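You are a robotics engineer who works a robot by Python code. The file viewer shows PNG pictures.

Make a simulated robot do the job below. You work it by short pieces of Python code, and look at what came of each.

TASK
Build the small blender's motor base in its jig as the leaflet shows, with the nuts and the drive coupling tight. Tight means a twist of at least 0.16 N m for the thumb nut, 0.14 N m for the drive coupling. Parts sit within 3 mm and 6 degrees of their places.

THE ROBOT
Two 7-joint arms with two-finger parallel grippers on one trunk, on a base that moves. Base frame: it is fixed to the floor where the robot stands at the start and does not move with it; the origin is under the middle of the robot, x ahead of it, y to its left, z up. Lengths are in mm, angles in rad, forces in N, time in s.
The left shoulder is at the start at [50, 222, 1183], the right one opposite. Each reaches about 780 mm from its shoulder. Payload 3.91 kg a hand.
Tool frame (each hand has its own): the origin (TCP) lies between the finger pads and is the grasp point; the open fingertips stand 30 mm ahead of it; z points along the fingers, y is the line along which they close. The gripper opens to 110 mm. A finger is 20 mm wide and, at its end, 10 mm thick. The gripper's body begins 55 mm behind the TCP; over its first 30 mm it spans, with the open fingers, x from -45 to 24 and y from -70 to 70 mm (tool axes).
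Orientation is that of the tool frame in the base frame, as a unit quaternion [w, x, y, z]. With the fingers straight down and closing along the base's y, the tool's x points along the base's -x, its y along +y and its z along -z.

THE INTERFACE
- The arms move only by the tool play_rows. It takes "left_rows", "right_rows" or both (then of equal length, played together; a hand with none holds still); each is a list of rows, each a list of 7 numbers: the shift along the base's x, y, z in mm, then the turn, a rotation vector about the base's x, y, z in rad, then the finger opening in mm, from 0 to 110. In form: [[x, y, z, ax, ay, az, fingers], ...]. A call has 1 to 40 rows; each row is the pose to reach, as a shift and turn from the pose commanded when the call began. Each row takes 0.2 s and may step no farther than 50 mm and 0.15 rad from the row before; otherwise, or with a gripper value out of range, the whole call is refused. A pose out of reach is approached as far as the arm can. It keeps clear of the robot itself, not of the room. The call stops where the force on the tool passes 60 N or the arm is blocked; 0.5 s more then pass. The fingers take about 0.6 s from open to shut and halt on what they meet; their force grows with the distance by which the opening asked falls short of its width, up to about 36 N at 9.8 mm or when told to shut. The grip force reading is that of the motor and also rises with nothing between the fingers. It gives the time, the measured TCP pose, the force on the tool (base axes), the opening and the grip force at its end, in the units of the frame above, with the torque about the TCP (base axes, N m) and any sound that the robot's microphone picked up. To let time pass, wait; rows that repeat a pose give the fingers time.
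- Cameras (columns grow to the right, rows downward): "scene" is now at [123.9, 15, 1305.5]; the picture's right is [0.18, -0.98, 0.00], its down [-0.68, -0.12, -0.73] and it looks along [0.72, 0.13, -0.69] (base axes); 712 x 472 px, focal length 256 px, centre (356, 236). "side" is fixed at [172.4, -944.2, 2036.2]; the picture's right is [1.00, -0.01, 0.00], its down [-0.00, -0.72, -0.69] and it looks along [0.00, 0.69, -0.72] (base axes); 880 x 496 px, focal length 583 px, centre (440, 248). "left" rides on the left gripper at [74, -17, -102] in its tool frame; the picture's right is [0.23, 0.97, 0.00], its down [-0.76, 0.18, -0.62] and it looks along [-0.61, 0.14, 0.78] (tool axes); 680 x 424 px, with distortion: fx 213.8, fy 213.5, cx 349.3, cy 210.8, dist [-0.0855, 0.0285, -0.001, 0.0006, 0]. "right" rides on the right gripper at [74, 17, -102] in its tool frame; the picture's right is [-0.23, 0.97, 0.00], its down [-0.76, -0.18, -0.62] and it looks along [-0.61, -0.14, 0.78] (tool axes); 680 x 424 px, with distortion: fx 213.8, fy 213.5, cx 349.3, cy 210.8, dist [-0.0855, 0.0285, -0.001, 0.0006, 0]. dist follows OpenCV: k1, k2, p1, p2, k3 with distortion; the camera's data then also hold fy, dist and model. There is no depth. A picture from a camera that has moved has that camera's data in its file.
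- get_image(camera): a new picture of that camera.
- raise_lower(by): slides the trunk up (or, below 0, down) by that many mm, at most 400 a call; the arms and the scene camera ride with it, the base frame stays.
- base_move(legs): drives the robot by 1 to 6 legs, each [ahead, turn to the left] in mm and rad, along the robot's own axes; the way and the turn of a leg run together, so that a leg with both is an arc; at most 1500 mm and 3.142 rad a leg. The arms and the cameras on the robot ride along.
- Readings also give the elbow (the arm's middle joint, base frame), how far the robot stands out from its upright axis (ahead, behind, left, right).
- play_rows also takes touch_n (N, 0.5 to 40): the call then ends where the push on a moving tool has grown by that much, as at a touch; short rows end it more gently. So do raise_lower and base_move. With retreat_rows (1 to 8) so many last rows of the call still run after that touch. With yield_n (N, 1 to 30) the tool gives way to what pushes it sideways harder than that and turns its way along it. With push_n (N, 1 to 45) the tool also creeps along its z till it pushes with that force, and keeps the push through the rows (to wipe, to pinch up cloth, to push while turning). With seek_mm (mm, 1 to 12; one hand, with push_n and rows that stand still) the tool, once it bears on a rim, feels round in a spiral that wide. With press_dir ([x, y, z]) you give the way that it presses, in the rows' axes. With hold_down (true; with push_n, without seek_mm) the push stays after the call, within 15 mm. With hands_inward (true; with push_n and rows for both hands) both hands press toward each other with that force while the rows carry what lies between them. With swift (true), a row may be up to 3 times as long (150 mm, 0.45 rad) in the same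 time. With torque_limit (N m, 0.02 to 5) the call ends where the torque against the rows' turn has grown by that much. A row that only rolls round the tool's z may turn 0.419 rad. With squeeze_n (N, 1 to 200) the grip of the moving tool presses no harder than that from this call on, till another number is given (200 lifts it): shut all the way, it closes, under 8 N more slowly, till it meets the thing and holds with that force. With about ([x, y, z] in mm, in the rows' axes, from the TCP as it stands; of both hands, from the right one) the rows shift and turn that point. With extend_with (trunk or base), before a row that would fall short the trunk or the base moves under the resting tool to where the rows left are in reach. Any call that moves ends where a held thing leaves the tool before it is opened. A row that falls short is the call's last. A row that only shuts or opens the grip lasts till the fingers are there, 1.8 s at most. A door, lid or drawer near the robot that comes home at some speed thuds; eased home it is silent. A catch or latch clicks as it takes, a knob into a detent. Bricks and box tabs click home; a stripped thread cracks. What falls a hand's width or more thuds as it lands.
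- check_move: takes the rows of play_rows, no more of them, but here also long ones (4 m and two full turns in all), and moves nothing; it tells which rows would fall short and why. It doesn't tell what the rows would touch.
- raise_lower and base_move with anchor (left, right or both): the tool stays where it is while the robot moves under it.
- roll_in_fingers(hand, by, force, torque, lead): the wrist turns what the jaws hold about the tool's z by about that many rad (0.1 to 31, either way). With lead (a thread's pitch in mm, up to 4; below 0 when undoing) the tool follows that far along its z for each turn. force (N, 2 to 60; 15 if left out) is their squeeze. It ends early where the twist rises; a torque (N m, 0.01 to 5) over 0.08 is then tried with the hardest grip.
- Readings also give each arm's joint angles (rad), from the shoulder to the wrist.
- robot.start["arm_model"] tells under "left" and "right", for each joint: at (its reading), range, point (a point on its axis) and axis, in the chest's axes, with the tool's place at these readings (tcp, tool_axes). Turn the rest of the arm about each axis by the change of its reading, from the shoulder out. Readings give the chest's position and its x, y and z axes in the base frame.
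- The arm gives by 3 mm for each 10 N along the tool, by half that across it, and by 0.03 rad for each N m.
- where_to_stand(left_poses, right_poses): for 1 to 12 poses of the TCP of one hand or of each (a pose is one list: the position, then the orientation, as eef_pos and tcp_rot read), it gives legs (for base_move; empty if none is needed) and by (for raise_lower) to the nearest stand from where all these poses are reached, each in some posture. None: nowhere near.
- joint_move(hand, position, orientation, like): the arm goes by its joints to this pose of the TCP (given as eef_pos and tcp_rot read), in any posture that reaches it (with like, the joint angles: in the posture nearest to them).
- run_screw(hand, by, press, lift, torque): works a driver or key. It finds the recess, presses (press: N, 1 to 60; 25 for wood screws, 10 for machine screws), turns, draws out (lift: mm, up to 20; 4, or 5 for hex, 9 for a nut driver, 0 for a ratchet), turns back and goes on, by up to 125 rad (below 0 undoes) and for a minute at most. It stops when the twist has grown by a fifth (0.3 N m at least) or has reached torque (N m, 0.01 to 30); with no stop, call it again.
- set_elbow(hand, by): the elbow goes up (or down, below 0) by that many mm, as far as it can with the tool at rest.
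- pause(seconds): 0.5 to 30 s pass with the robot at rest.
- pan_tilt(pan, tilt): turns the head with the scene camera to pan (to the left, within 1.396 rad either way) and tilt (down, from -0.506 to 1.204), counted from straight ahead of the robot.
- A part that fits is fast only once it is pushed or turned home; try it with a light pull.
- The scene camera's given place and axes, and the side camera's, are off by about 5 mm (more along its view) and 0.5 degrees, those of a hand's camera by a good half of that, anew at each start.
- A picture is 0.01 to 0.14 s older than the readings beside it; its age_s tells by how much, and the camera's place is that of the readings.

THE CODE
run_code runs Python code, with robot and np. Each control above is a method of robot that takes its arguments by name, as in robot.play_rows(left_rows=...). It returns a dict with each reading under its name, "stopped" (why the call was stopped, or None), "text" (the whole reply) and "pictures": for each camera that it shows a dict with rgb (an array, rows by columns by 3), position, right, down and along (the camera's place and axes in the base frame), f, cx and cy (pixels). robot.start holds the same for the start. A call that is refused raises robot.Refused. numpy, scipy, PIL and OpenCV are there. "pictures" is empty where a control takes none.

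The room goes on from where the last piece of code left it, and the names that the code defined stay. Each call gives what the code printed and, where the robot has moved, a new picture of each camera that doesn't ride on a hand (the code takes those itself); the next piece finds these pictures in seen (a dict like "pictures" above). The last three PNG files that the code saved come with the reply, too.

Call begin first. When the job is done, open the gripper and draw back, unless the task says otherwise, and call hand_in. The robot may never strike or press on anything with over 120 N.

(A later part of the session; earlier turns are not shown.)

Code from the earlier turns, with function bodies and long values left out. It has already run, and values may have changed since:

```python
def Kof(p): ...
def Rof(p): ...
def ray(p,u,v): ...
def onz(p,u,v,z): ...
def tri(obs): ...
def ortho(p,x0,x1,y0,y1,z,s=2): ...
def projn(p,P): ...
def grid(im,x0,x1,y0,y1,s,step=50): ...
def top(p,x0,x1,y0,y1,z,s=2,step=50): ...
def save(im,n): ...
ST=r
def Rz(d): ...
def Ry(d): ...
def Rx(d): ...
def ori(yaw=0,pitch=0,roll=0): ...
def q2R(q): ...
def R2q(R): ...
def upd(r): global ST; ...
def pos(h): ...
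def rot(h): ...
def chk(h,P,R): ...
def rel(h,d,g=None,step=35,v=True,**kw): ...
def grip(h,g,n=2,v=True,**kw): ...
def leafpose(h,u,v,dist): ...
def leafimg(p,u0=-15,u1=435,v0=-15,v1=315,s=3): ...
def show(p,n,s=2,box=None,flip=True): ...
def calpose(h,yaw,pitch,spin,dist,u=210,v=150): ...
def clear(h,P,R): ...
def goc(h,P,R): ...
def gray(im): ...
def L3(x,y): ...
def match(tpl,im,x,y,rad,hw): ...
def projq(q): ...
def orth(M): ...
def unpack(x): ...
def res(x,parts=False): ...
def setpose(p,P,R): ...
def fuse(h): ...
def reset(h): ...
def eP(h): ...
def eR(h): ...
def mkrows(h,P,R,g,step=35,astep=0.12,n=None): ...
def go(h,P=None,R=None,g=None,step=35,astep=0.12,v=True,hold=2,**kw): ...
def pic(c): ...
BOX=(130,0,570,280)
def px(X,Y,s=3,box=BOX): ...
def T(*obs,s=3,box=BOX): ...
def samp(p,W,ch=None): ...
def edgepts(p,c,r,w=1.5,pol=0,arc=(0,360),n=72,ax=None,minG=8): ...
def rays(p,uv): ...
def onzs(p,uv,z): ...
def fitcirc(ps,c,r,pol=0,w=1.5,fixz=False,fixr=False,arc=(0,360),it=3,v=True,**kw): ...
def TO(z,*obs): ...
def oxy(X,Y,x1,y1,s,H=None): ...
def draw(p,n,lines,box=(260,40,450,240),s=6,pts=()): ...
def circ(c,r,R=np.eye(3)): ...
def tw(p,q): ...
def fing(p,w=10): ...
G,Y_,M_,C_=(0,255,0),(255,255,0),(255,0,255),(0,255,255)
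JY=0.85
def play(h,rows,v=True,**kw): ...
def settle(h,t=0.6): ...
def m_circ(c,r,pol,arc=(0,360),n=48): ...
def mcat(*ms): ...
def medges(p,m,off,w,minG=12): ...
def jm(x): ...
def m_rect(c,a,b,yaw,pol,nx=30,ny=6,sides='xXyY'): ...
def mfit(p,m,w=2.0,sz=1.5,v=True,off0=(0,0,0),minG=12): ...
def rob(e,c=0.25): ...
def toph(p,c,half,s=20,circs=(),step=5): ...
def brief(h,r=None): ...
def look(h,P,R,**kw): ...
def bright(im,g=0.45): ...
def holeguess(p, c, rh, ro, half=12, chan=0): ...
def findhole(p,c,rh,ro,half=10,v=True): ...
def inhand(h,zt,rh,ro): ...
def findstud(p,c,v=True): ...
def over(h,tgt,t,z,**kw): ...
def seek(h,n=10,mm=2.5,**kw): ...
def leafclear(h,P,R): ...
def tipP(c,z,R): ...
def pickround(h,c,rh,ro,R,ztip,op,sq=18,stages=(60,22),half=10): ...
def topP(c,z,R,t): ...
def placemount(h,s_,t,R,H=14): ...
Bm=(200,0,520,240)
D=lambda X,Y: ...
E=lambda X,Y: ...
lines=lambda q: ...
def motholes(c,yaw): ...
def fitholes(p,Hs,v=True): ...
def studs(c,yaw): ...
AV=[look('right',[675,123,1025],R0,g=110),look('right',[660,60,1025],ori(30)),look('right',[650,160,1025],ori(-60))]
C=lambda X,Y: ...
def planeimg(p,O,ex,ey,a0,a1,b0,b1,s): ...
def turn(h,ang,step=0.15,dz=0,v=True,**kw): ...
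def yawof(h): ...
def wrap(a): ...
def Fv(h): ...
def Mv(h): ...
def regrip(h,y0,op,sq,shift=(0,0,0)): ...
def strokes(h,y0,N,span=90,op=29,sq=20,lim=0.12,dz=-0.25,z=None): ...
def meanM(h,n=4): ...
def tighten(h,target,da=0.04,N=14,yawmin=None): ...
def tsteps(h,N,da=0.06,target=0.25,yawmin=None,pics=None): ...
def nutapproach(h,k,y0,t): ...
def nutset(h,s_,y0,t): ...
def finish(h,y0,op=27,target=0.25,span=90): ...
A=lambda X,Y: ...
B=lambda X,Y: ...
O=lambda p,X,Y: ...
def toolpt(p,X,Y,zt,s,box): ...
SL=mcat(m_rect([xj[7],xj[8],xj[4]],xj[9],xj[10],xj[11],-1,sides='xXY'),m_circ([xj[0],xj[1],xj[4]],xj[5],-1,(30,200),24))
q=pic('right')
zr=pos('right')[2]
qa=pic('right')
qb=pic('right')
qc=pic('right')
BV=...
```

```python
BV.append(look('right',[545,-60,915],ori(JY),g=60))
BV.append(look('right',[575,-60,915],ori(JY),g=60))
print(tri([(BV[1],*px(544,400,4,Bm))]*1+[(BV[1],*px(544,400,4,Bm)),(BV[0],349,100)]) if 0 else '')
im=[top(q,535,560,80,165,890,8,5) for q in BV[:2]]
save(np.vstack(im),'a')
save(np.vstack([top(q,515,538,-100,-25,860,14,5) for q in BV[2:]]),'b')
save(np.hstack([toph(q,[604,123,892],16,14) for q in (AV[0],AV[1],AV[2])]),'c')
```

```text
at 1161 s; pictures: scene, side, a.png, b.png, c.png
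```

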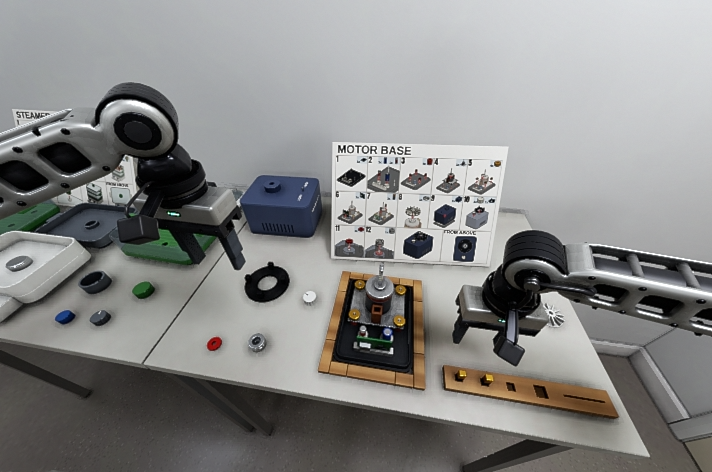

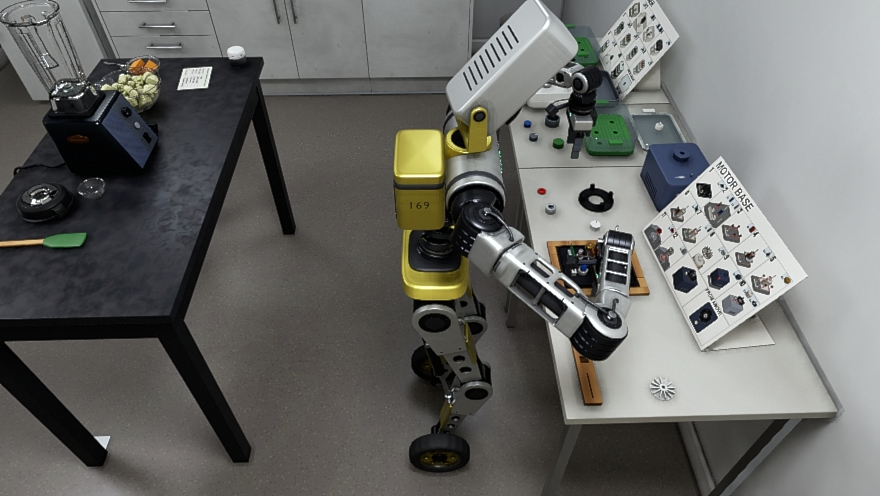

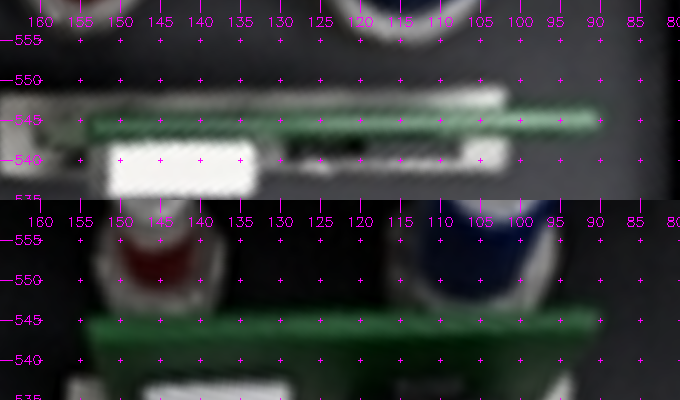

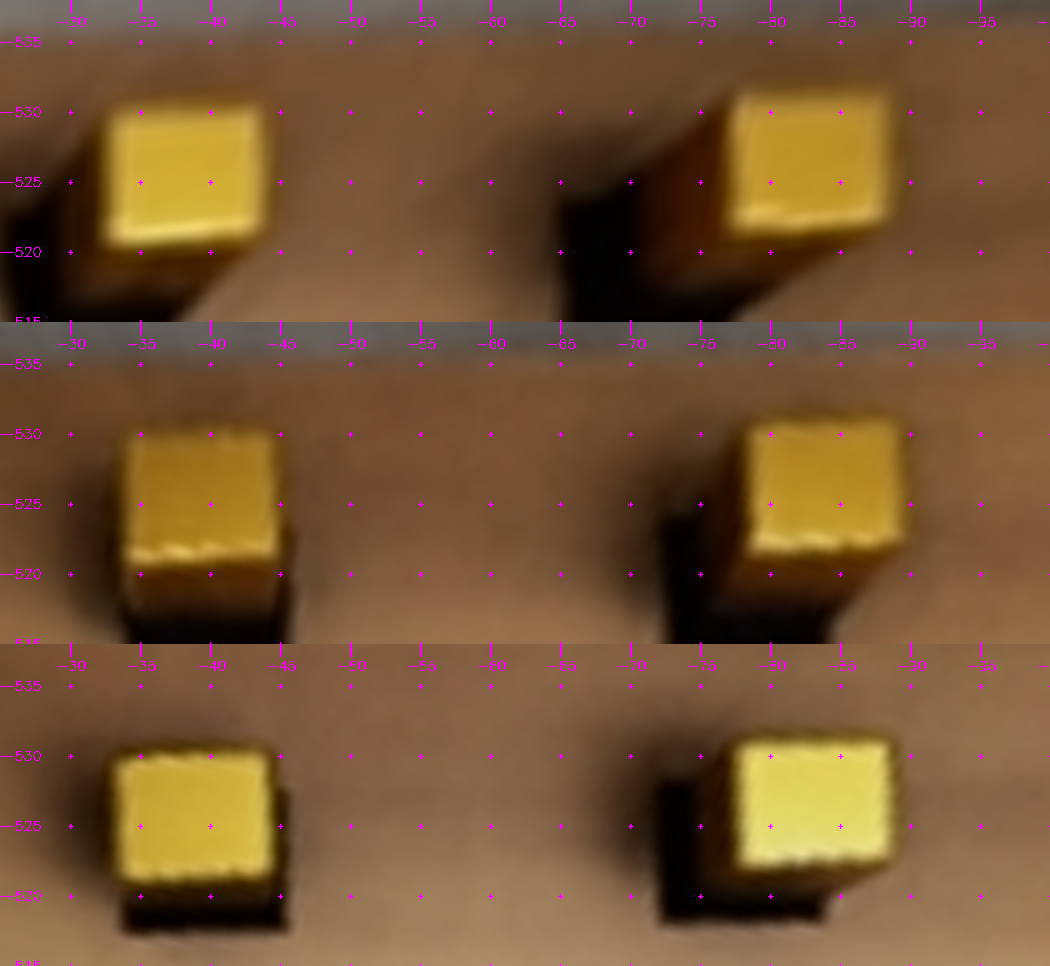

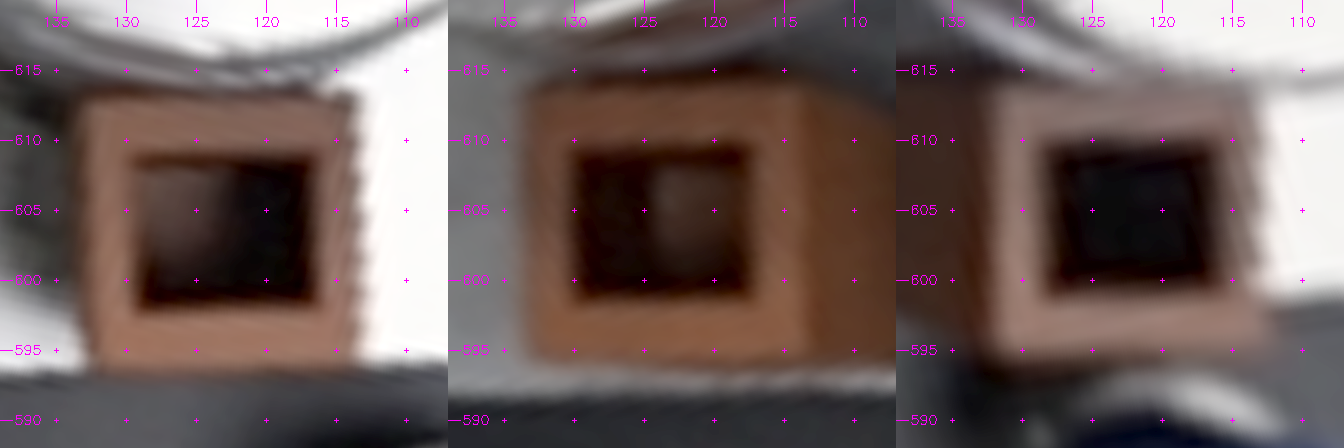

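```python
def rectfit(p,c,a,b,yaw,pol,w=1.8,sides='xXyY',minG=6):
    m=m_rect(c,a,b,yaw,pol,nx=10,ny=10,sides=sides);return np.array(c)+mfit(p,m,w=w,sz=0.01,minG=minG)
def pickbrush(c):
    h='right';R=ori(JY,12);c=np.array(c,float);o=np.array([-3.3,-0.4,0])
    q=look(h,tipP(c+o,885,R),R,g=24,squeeze_n=200);c=rectfit(q,c,4.6,5.6,1.5,0,sides='XyY');
    q=look(h,tipP(c+o,865,R),R,step=12);c=rectfit(q,c,4.6,5.6,1.5,0,sides='XyY')
    q=look(h,tipP(c+o,849.5,R),R,step=5,touch_n=4);c2=rectfit(q,c,4.6,5.6,1.5,0,sides='XyY')
    t=q['R'].T@(c2-q['tcp']);print(c2,t)
    assert not ST['stopped'] and abs(t[1])<2
    grip(h,0,2,squeeze_n=22);rel(h,[0,0,18],step=3,touch_n=8,v=False);rel(h,[0,0,35],step=12,v=False);settle(h);p=pic(h)
    t[1]=0.4
    W=tw(p,t)[0];Rw=p['R']@ori(JY,12).T@Rz(JY)
    def box(c): return c+np.array([[4.5,5.5,0],[4.5,-5.5,0],[-4.5,-5.5,0],[-4.5,5.5,0],[4.5,5.5,0]])@Rw.T
    save(np.hstack([draw(q,None,[],(310,90,400,220),7),draw(p,None,[(box(W),G),(box(W-[0,0,38.5]),Y_)],(310,90,400,220),7)]),'a')
    return t
t=pickbrush([525.7,-39.2,860])
```

```text
off [-0.36  0.49  0.  ] n 30 / 30 mad 0.16
off [-0.88  0.21  0.  ] n 30 / 30 mad 0.10
off [-0.27  0.5   0.  ] n 30 / 30 mad 0.11
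[524.2  -38.01 860.  ] [-5.9   1.25 20.79]
right t=1167 p [512.9 -39.9 879.9] ypr [ 1.04 12.06  0.01] F [ 1.  -0.6  0.4] M [0.   0.02 0.02] op 10.8 gf 17.6
at 1170 s; pictures: scene, side, a.png
```

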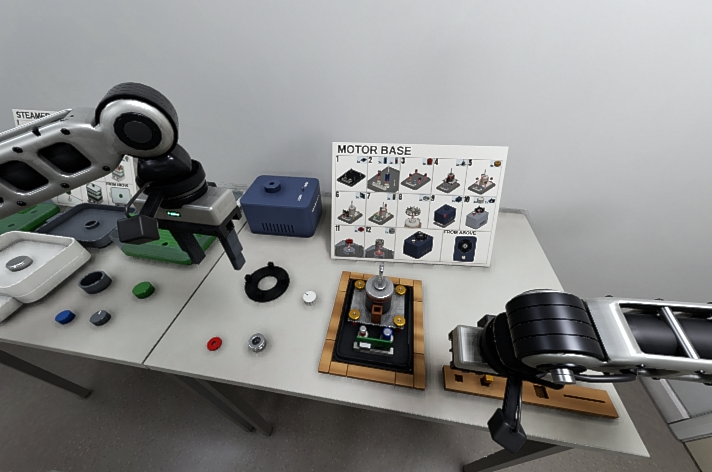

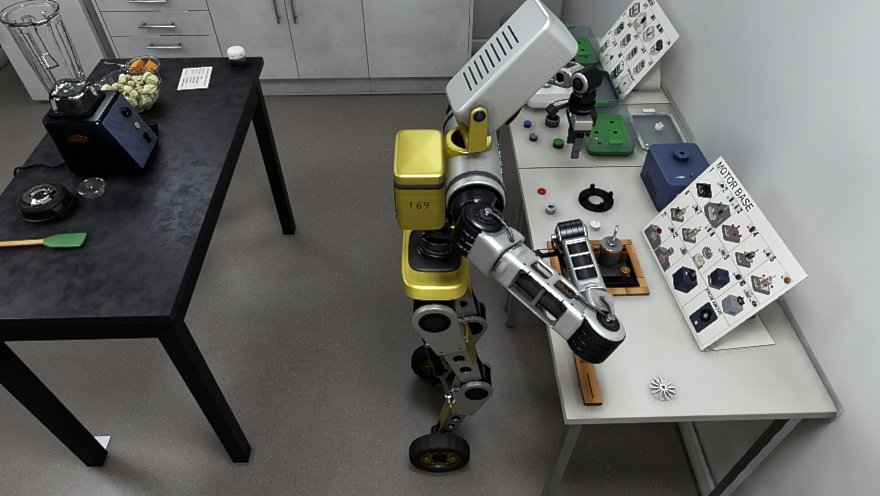

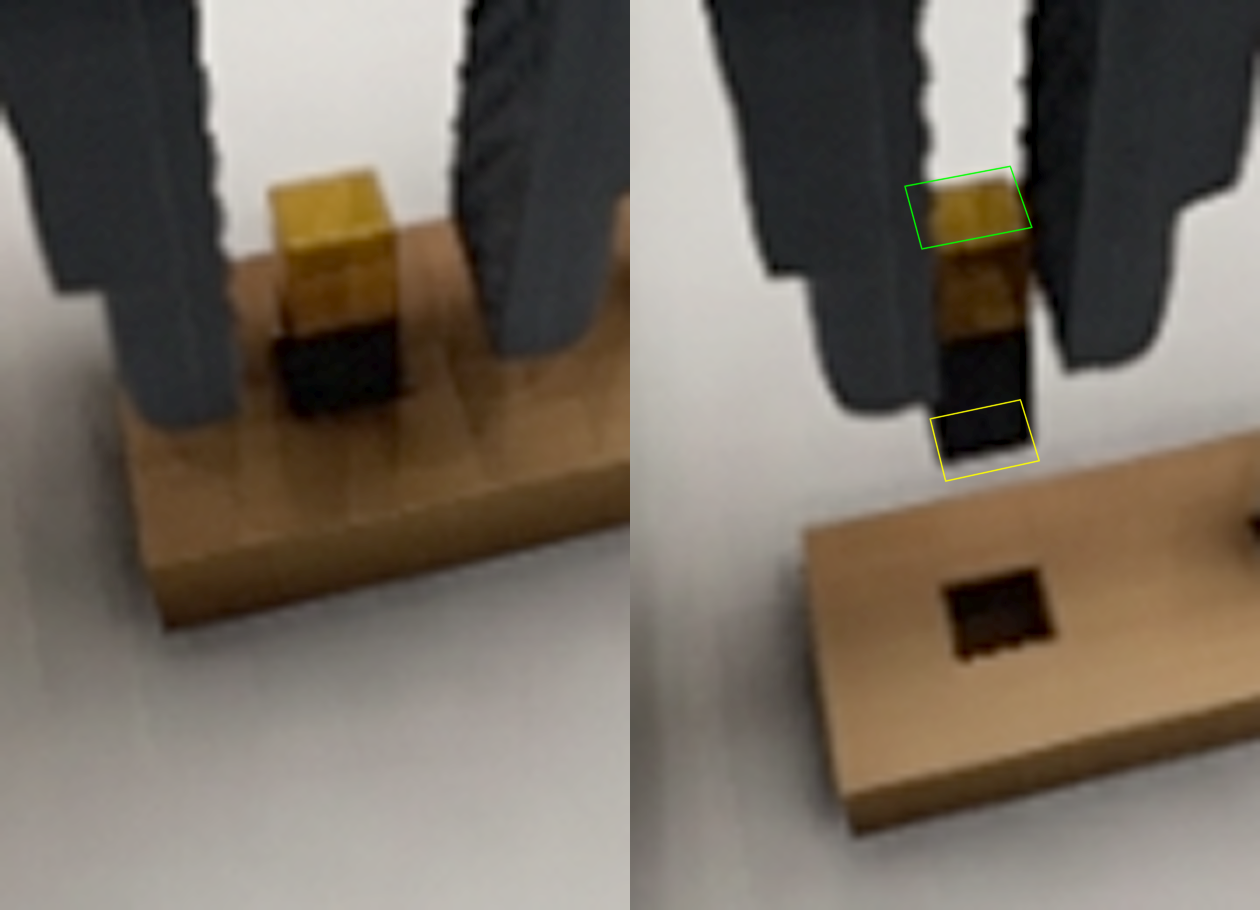

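```python
R12=ori(JY,12)
t=t+R12.T@[1.2,0,-1.3];print(t)
HF=np.array([604.1,123.0,892.]);HB=np.array([679.5,124.2,892.])
go('right',[540,0,1000],v=False);go('right',topP(HF,975,R12,t),R12,v=False)
q=look('right',topP(HF,946,R12,t),R12,step=10,touch_n=4)
hc=rectfit(q,HF,5.4,6.35,JY,1);ho=rectfit(q,HF,9.7,10.0,JY,0,sides='xyY')
def boxl(c,a,b,yaw=JY): return np.array(c)+np.array([[a,b,0],[a,-b,0],[-a,-b,0],[-a,b,0],[a,b,0]])@Rz(yaw).T
W=tw(q,t)[0]
draw(q,'a',[(boxl(hc,5.4,6.35),G),(boxl(W,4.5,5.5),Y_),(boxl(W-[0,0,36.6],4.5,5.5),Y_)],(300,80,410,220),8);print(hc,W)
```

```text
[-6.8   0.38 22.32]
off [ 0.97 -0.47  0.  ] n 24 / 40 mad 0.09
off [ 0.58 -0.1  -0.  ] n 22 / 30 mad 0.11
[605.07 122.53 892.  ] [604.66 122.41 945.8 ]
at 1175 s; pictures: scene, side, a.png
```

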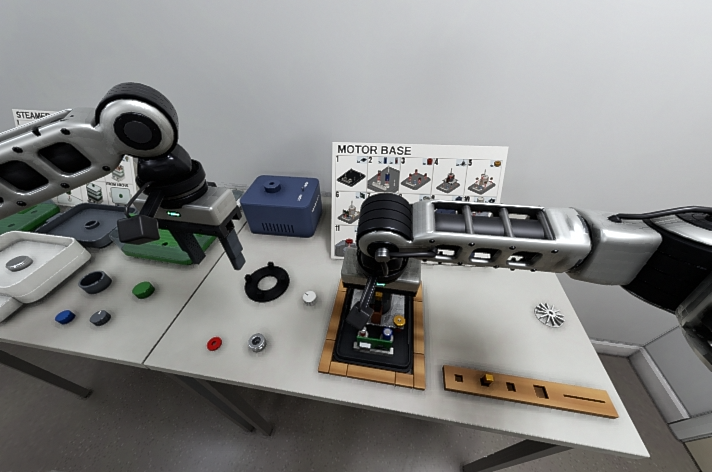

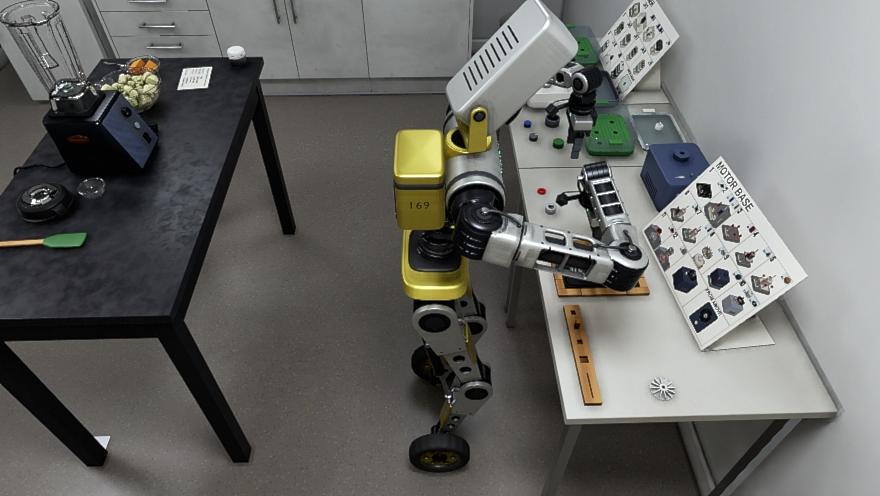

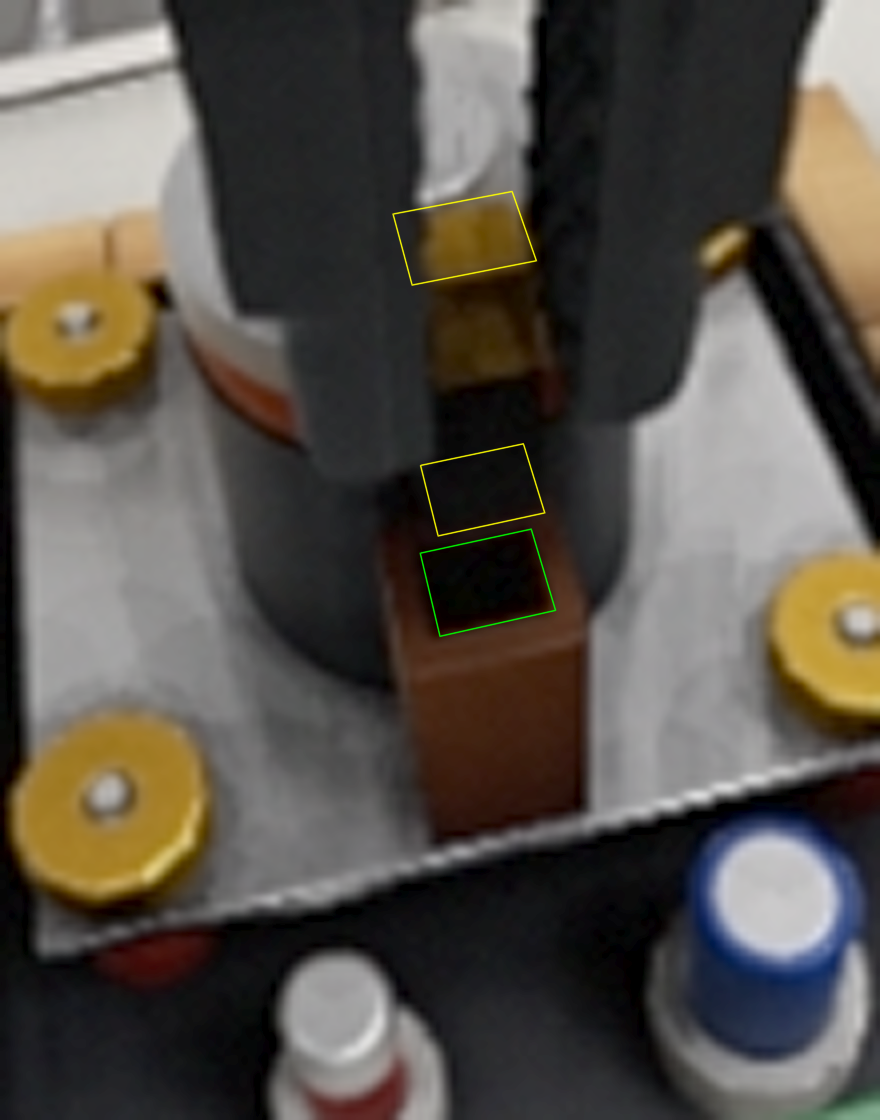

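```python
rel('right',[0,0.1,-12],step=4,touch_n=4)
r=rel('right',[0,0,-36],step=1.5,touch_n=4);settle('right');q=pic('right');print('brush top',tw(q,t))
draw(q,'a',[],(300,80,410,220),7);
```

```text
right t=1176 p [593.2 122.8 953. ] ypr [ 0.8  11.82  0.03] F [-1.1  0.4  0.1] M [ 0.01 -0.05  0.01] op 10.7 gf 21.4 
right t=1180 p [592.8 124.  938. ] ypr [ 0.8  11.93  0.03] F [ 0.6  0.1 -0.8] M [ 0.02 -0.04  0.  ] op 10.7 gf 21.4 STOP stopped in row 14 (right hand): the force on the tool changed by as much as was asked; the commanded pose now lies on the row's line, as far
brush top [[604.09 124.55 917.56]]
at 1180 s; pictures: scene, side, a.png
```

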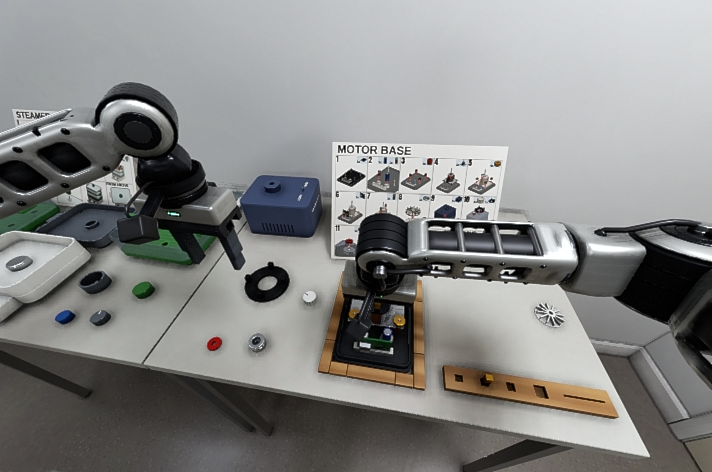

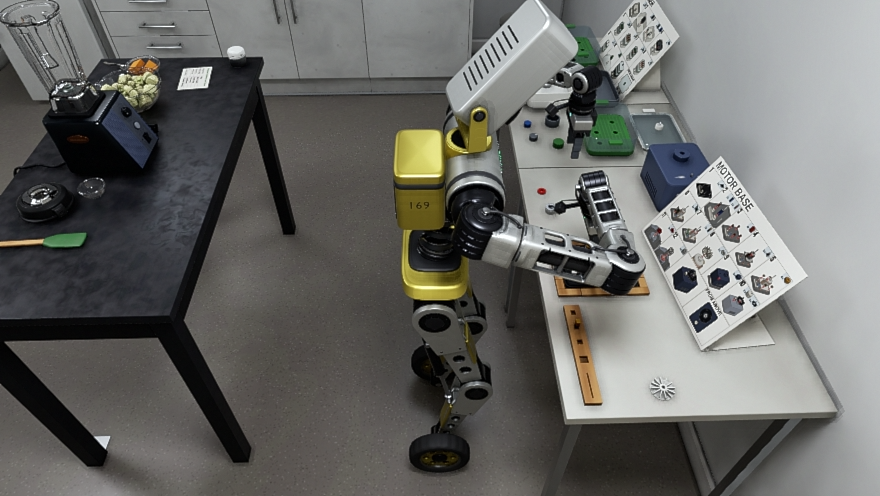

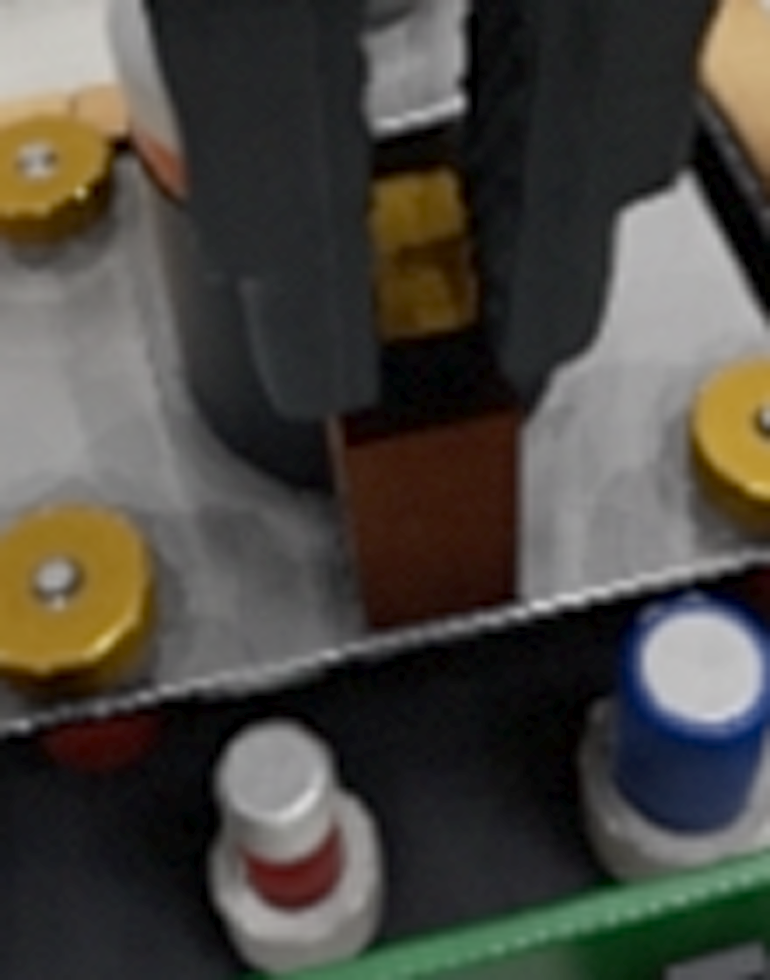

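```python
import inspect
brief('right')
p=pic('right')
show(p,'a',3,BOX)
```

```text
right t=1180 p [592.9 124.  938. ] ypr [ 0.8  11.82  0.03] F [ 0.3 -0.4 -0.5] M [0.05 0.   0.04] op 10.7 gf 21.5
at 1180 s; pictures: a.png
```

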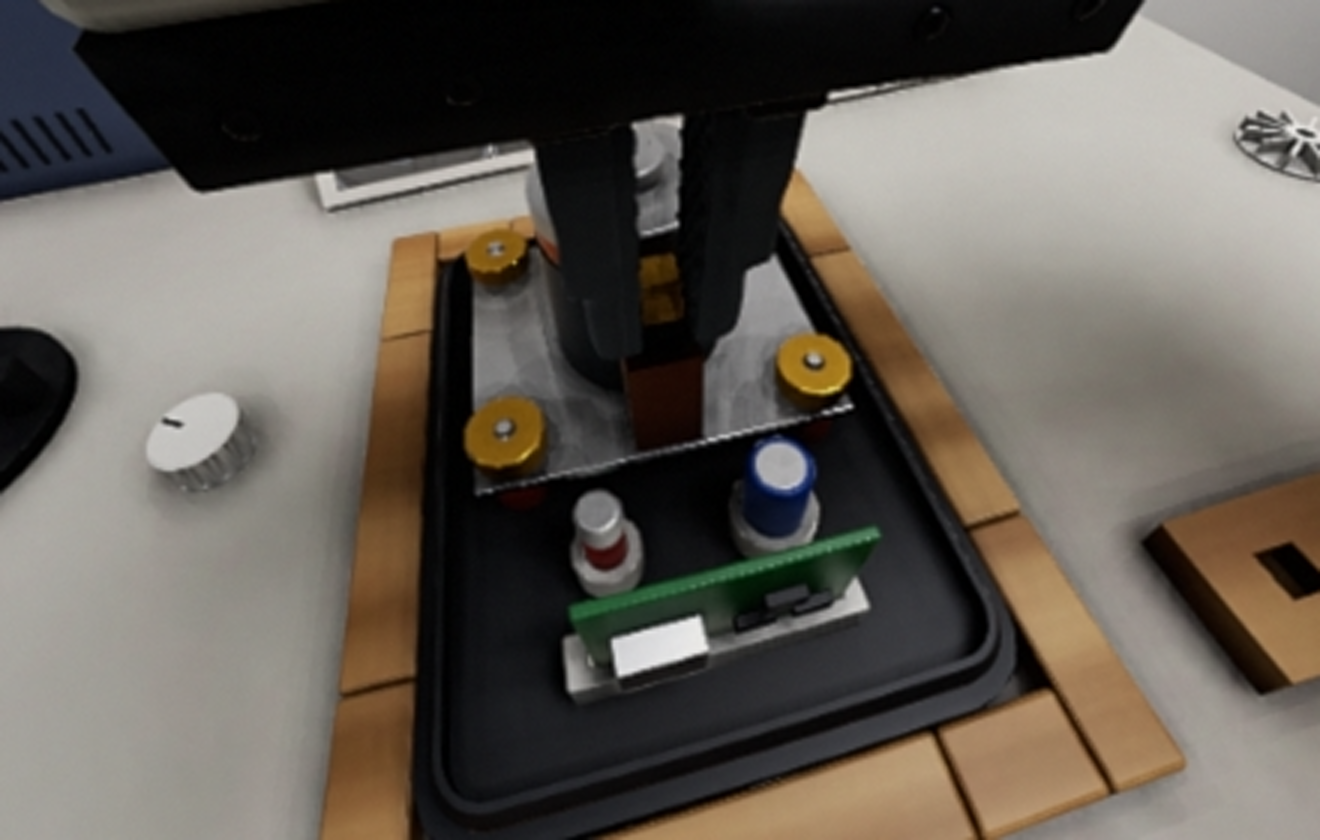

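```python
h='right'
print(t)
r=play(h,[[0,0,0,0,0,0,0]]*10,push_n=8,press_dir=[0,0,-1])
print(eP(h)+eR(h)@t)
p=pic(h);show(p,'a',3,BOX)
```

```text
[-6.8   0.38 22.32]
right t=1182 p [592.1 123.6 935. ] ypr [ 0.83 12.06 -0.2 ] F [-2.5 -1.6  8.3] M [-0.08 -0.02  0.02] op 10.7 gf 20.9 
[603.41 124.07 914.6 ]
at 1183 s; pictures: scene, side, a.png
```

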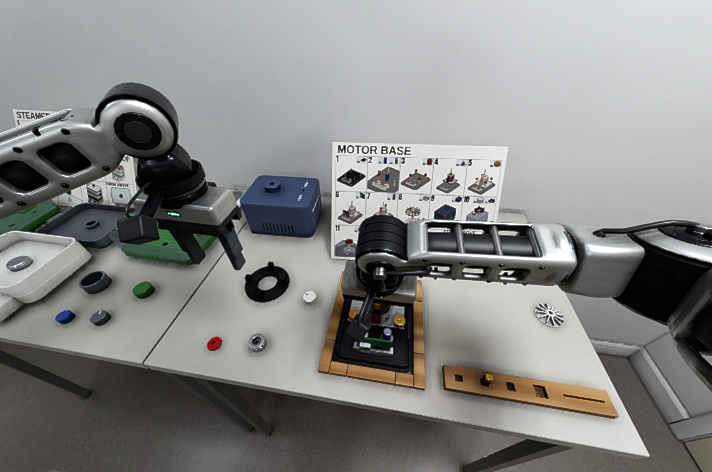

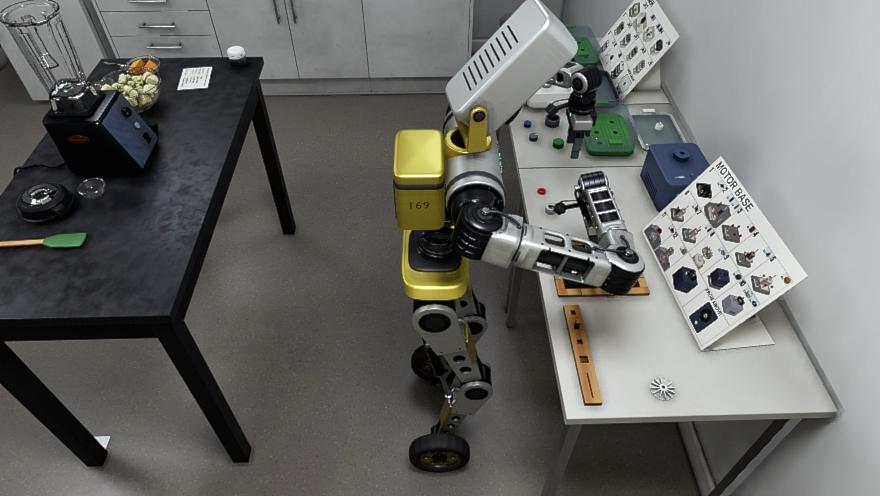

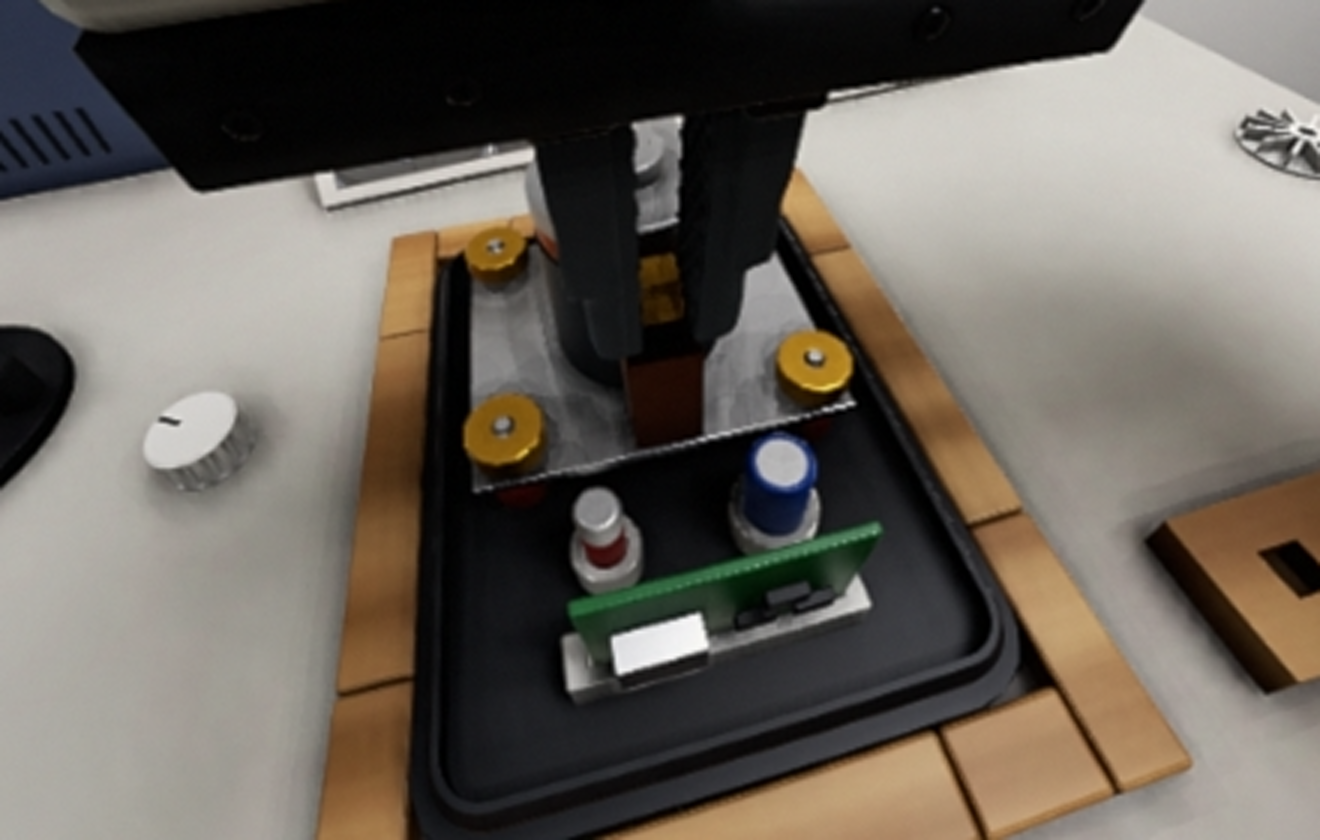

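```python
r=play(h,[[0,0,0,0,0,0,0]]*12,push_n=13,press_dir=[0,0,-1])
print(eP(h)+eR(h)@t)
p=pic(h);show(p,'a',6,(260,50,440,190))
```

```text
right t=1185 p [591.9 123.1 931.4] ypr [ 0.93 12.17 -0.1 ] F [-2.7 -0.3 11.7] M [-0.04 -0.07 -0.02] op 10.7 gf 20.9  heard: snap
[603.25 123.63 911.02]
at 1185 s; pictures: scene, side, a.png
```

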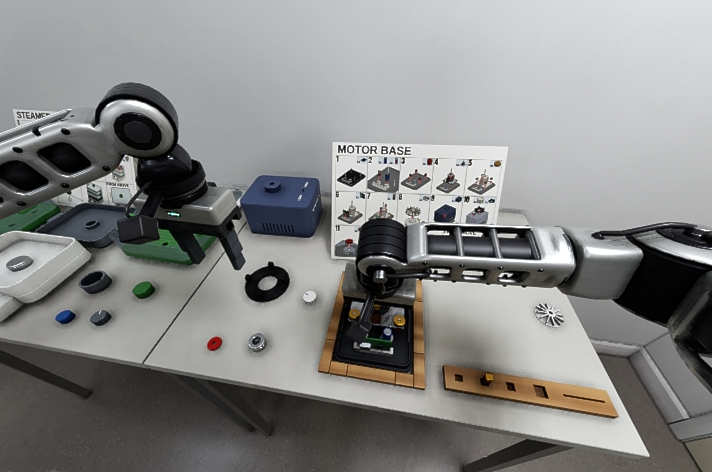

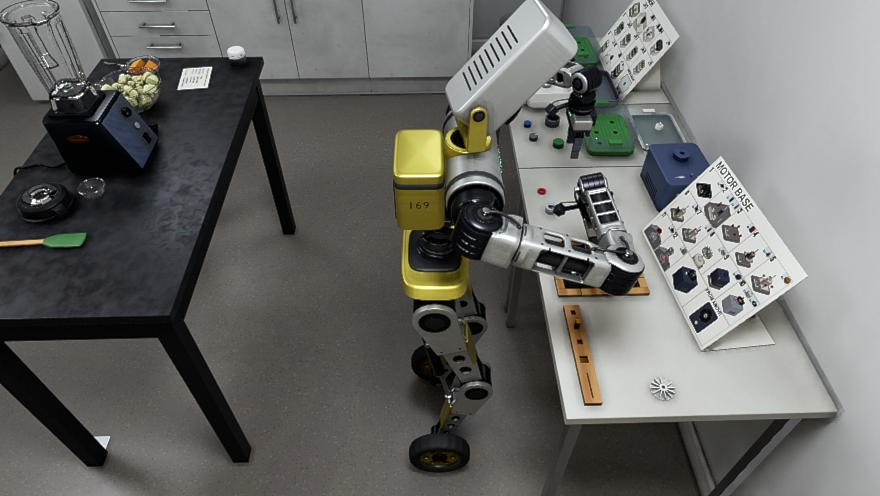

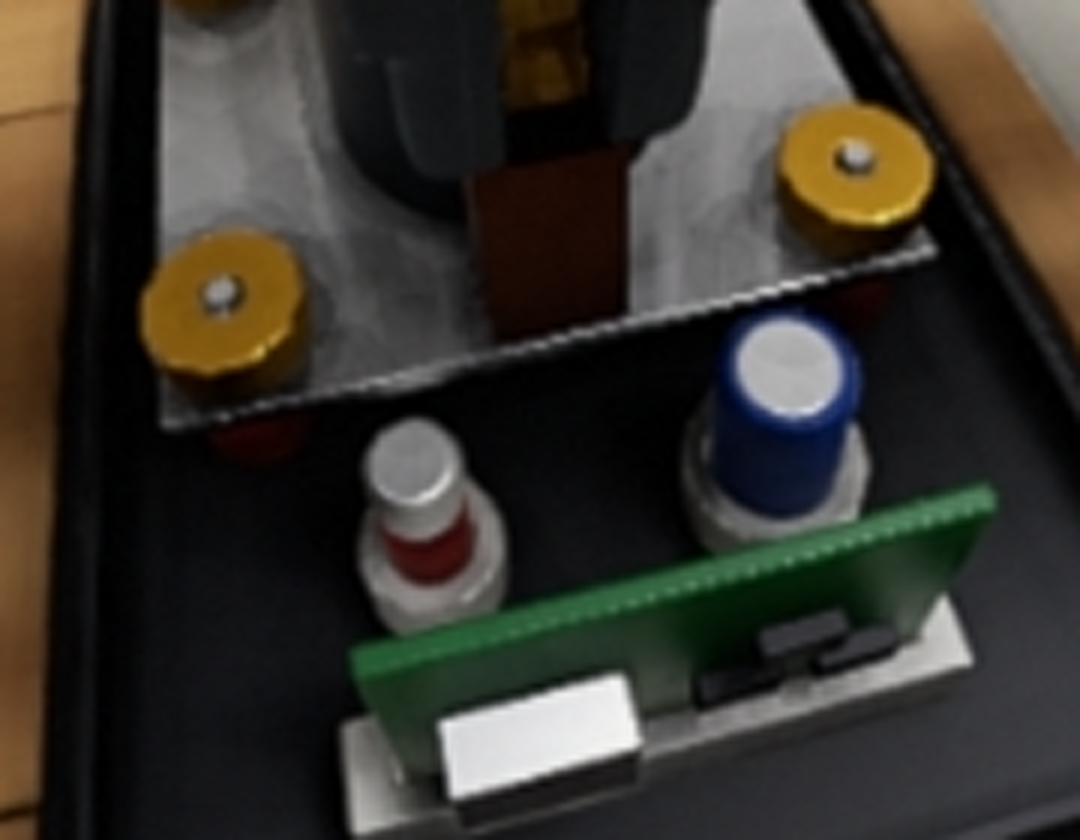

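```python
r=play(h,[[0,0,0,0,0,0,0]]*5,push_n=14,press_dir=[0,0,-1])
print(eP(h)+eR(h)@t)
rel(h,[0.5,0,4],step=2)
grip(h,24,3,squeeze_n=200)
rel(h,[-6,0,30],step=10)
settle(h);p=pic(h);show(p,'a',3,BOX)
```

```text
right t=1186 p [591.9 123.2 931.3] ypr [ 0.92 12.17  0.02] F [-2.1 -2.8 14.1] M [-0.07 -0.1  -0.03] op 10.7 gf 21.1 
[603.25 123.77 910.92]
right t=1187 p [592.2 123.2 931.4] ypr [ 0.93 12.06 -0.1 ] F [-2.9  0.3  5.4] M [ 0.01  0.07 -0.01] op 10.7 gf 20.9 
right t=1188 p [592.3 123.1 931.8] ypr [ 0.82 11.93 -0.09] F [-1.   0.2  0.3] M [ 0.01 -0.02 -0.02] op 23.8 gf 0.0 
right t=1190 p [586.7 123.5 958.1] ypr [ 0.92 11.93  0.02] F [0.  0.8 1.1] M [0.   0.04 0.  ] op 23.8 gf 0.0
at 1190 s; pictures: scene, side, a.png
```

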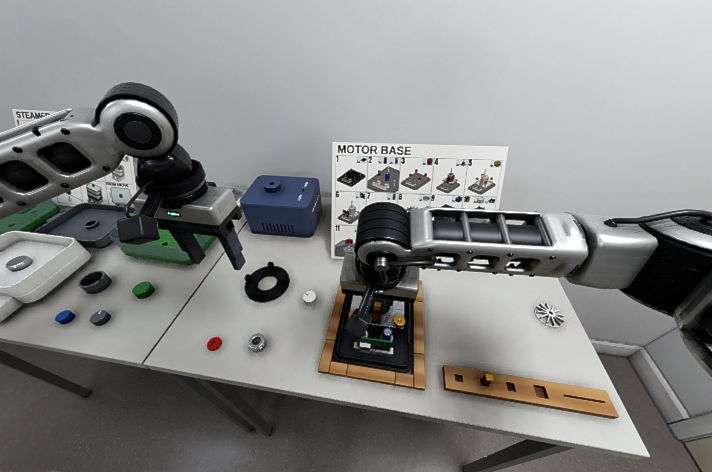

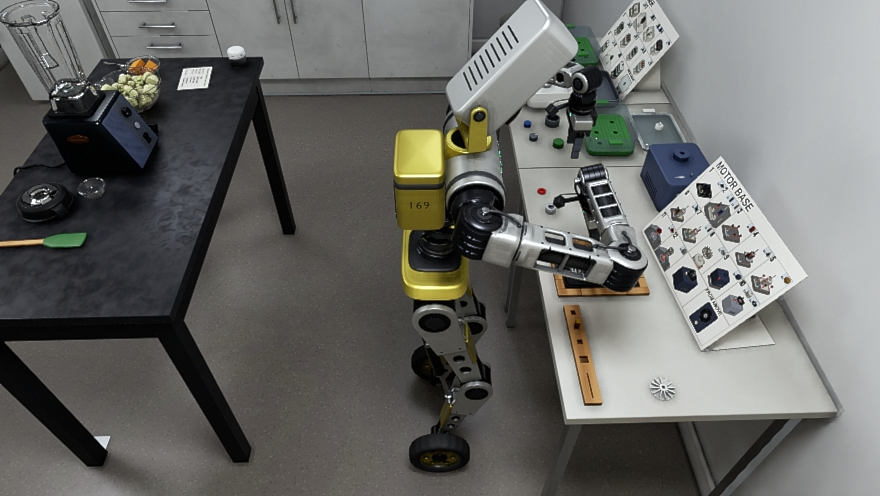

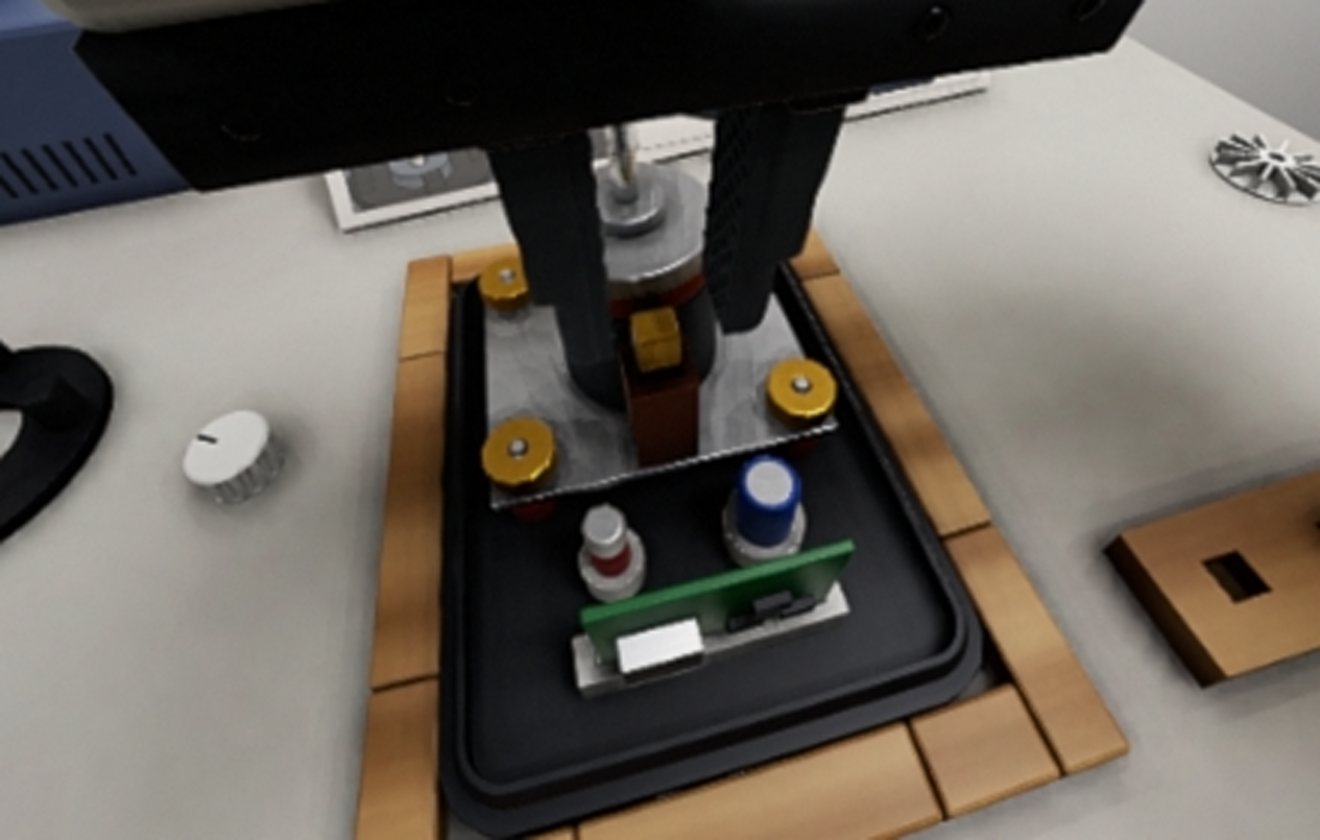

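```python
go(h,[560,100,1000],R12,v=False)
go(h,[520,-83,960],R12,v=False)
t=pickbrush([526.6,-83.5,860]);brief(h)
t+=R12.T@np.array([1.2,0,-1.3]);print(t)
```

```text
off [-0.3  -0.86  0.  ] n 30 / 30 mad 0.11
off [-1.04 -0.18  0.  ] n 30 / 30 mad 0.10
off [ 0.58 -0.65  0.  ] n 27 / 30 mad 0.10
[525.83 -85.19 860.  ] [-5.59 -0.77 21.08]
right t=1198 p [516.4 -83.7 880.5] ypr [ 0.82 11.93 -0.09] F [-0.2  0.1 -0.4] M [-0.01 -0.01  0.01] op 10.9 gf 21.3 
right t=1202 p [516.3 -82.6 932.5] ypr [ 0.82 11.93 -0.09] F [-0.2 -0.1  0.1] M [ 0.01  0.02 -0.02] op 10.9 gf 21.7 
[-6.49  0.38 22.6 ]
at 1202 s; pictures: scene, side, a.png
```

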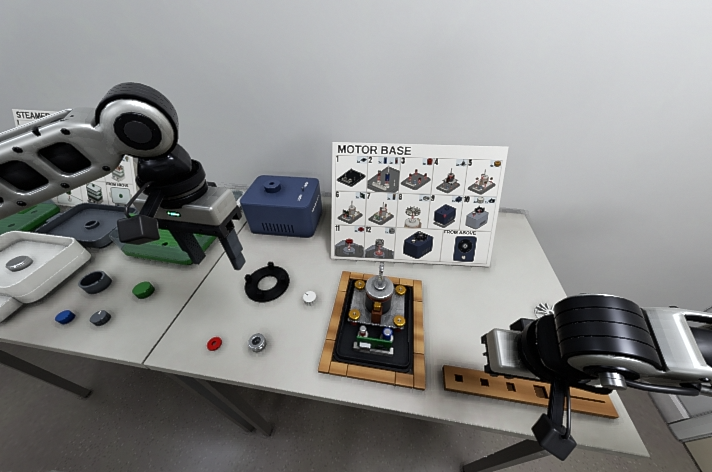

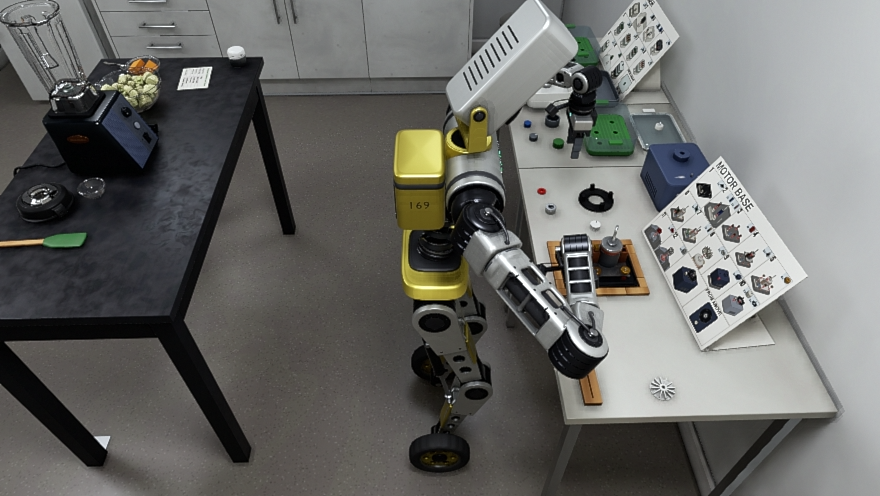

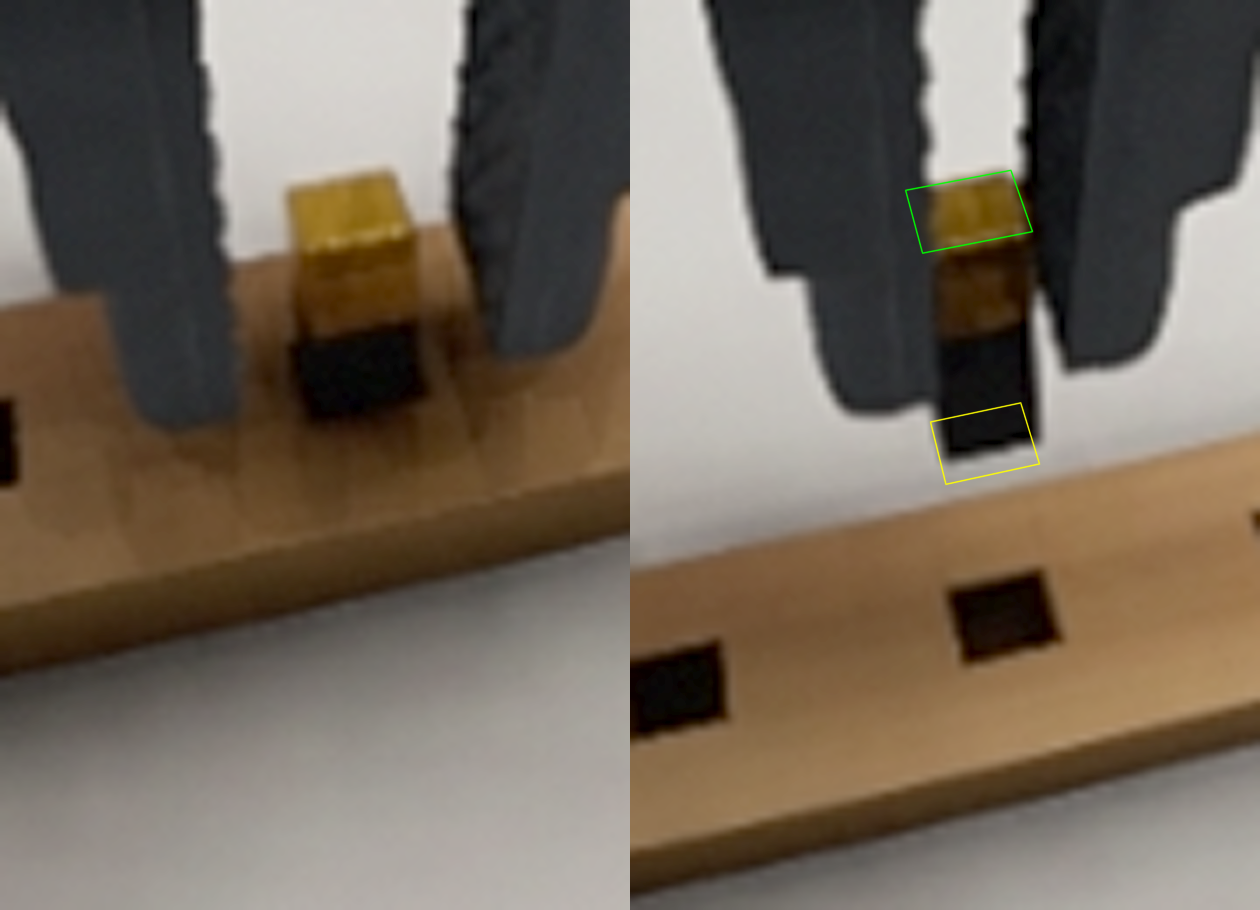

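```python
RB=ori(JY-180,12)
for z in (1030,960,935,911):
    P=topP(np.array(HB),z,RB,t);print(P,leafclear(h,P,RB))
go(h,[560,-60,1050],R12)
print(chk(h,[580,-40,1055],ori(-90,6)))
```

```text
[ 690.54  124.75 1050.76] 129.4
[690.54 124.75 980.76] 94.5
[690.54 124.75 955.76] 82.0
[690.54 124.75 931.76] 70.0
right t=1203 p [ 561.1  -60.8 1049.6] ypr [ 0.93 11.93 -0.1 ] F [ 0.  -0.7  0.2] M [ 0.    0.04 -0.02] op 10.8 gf 21.5 
every row is in reach
at 1203 s; pictures: scene, side
```

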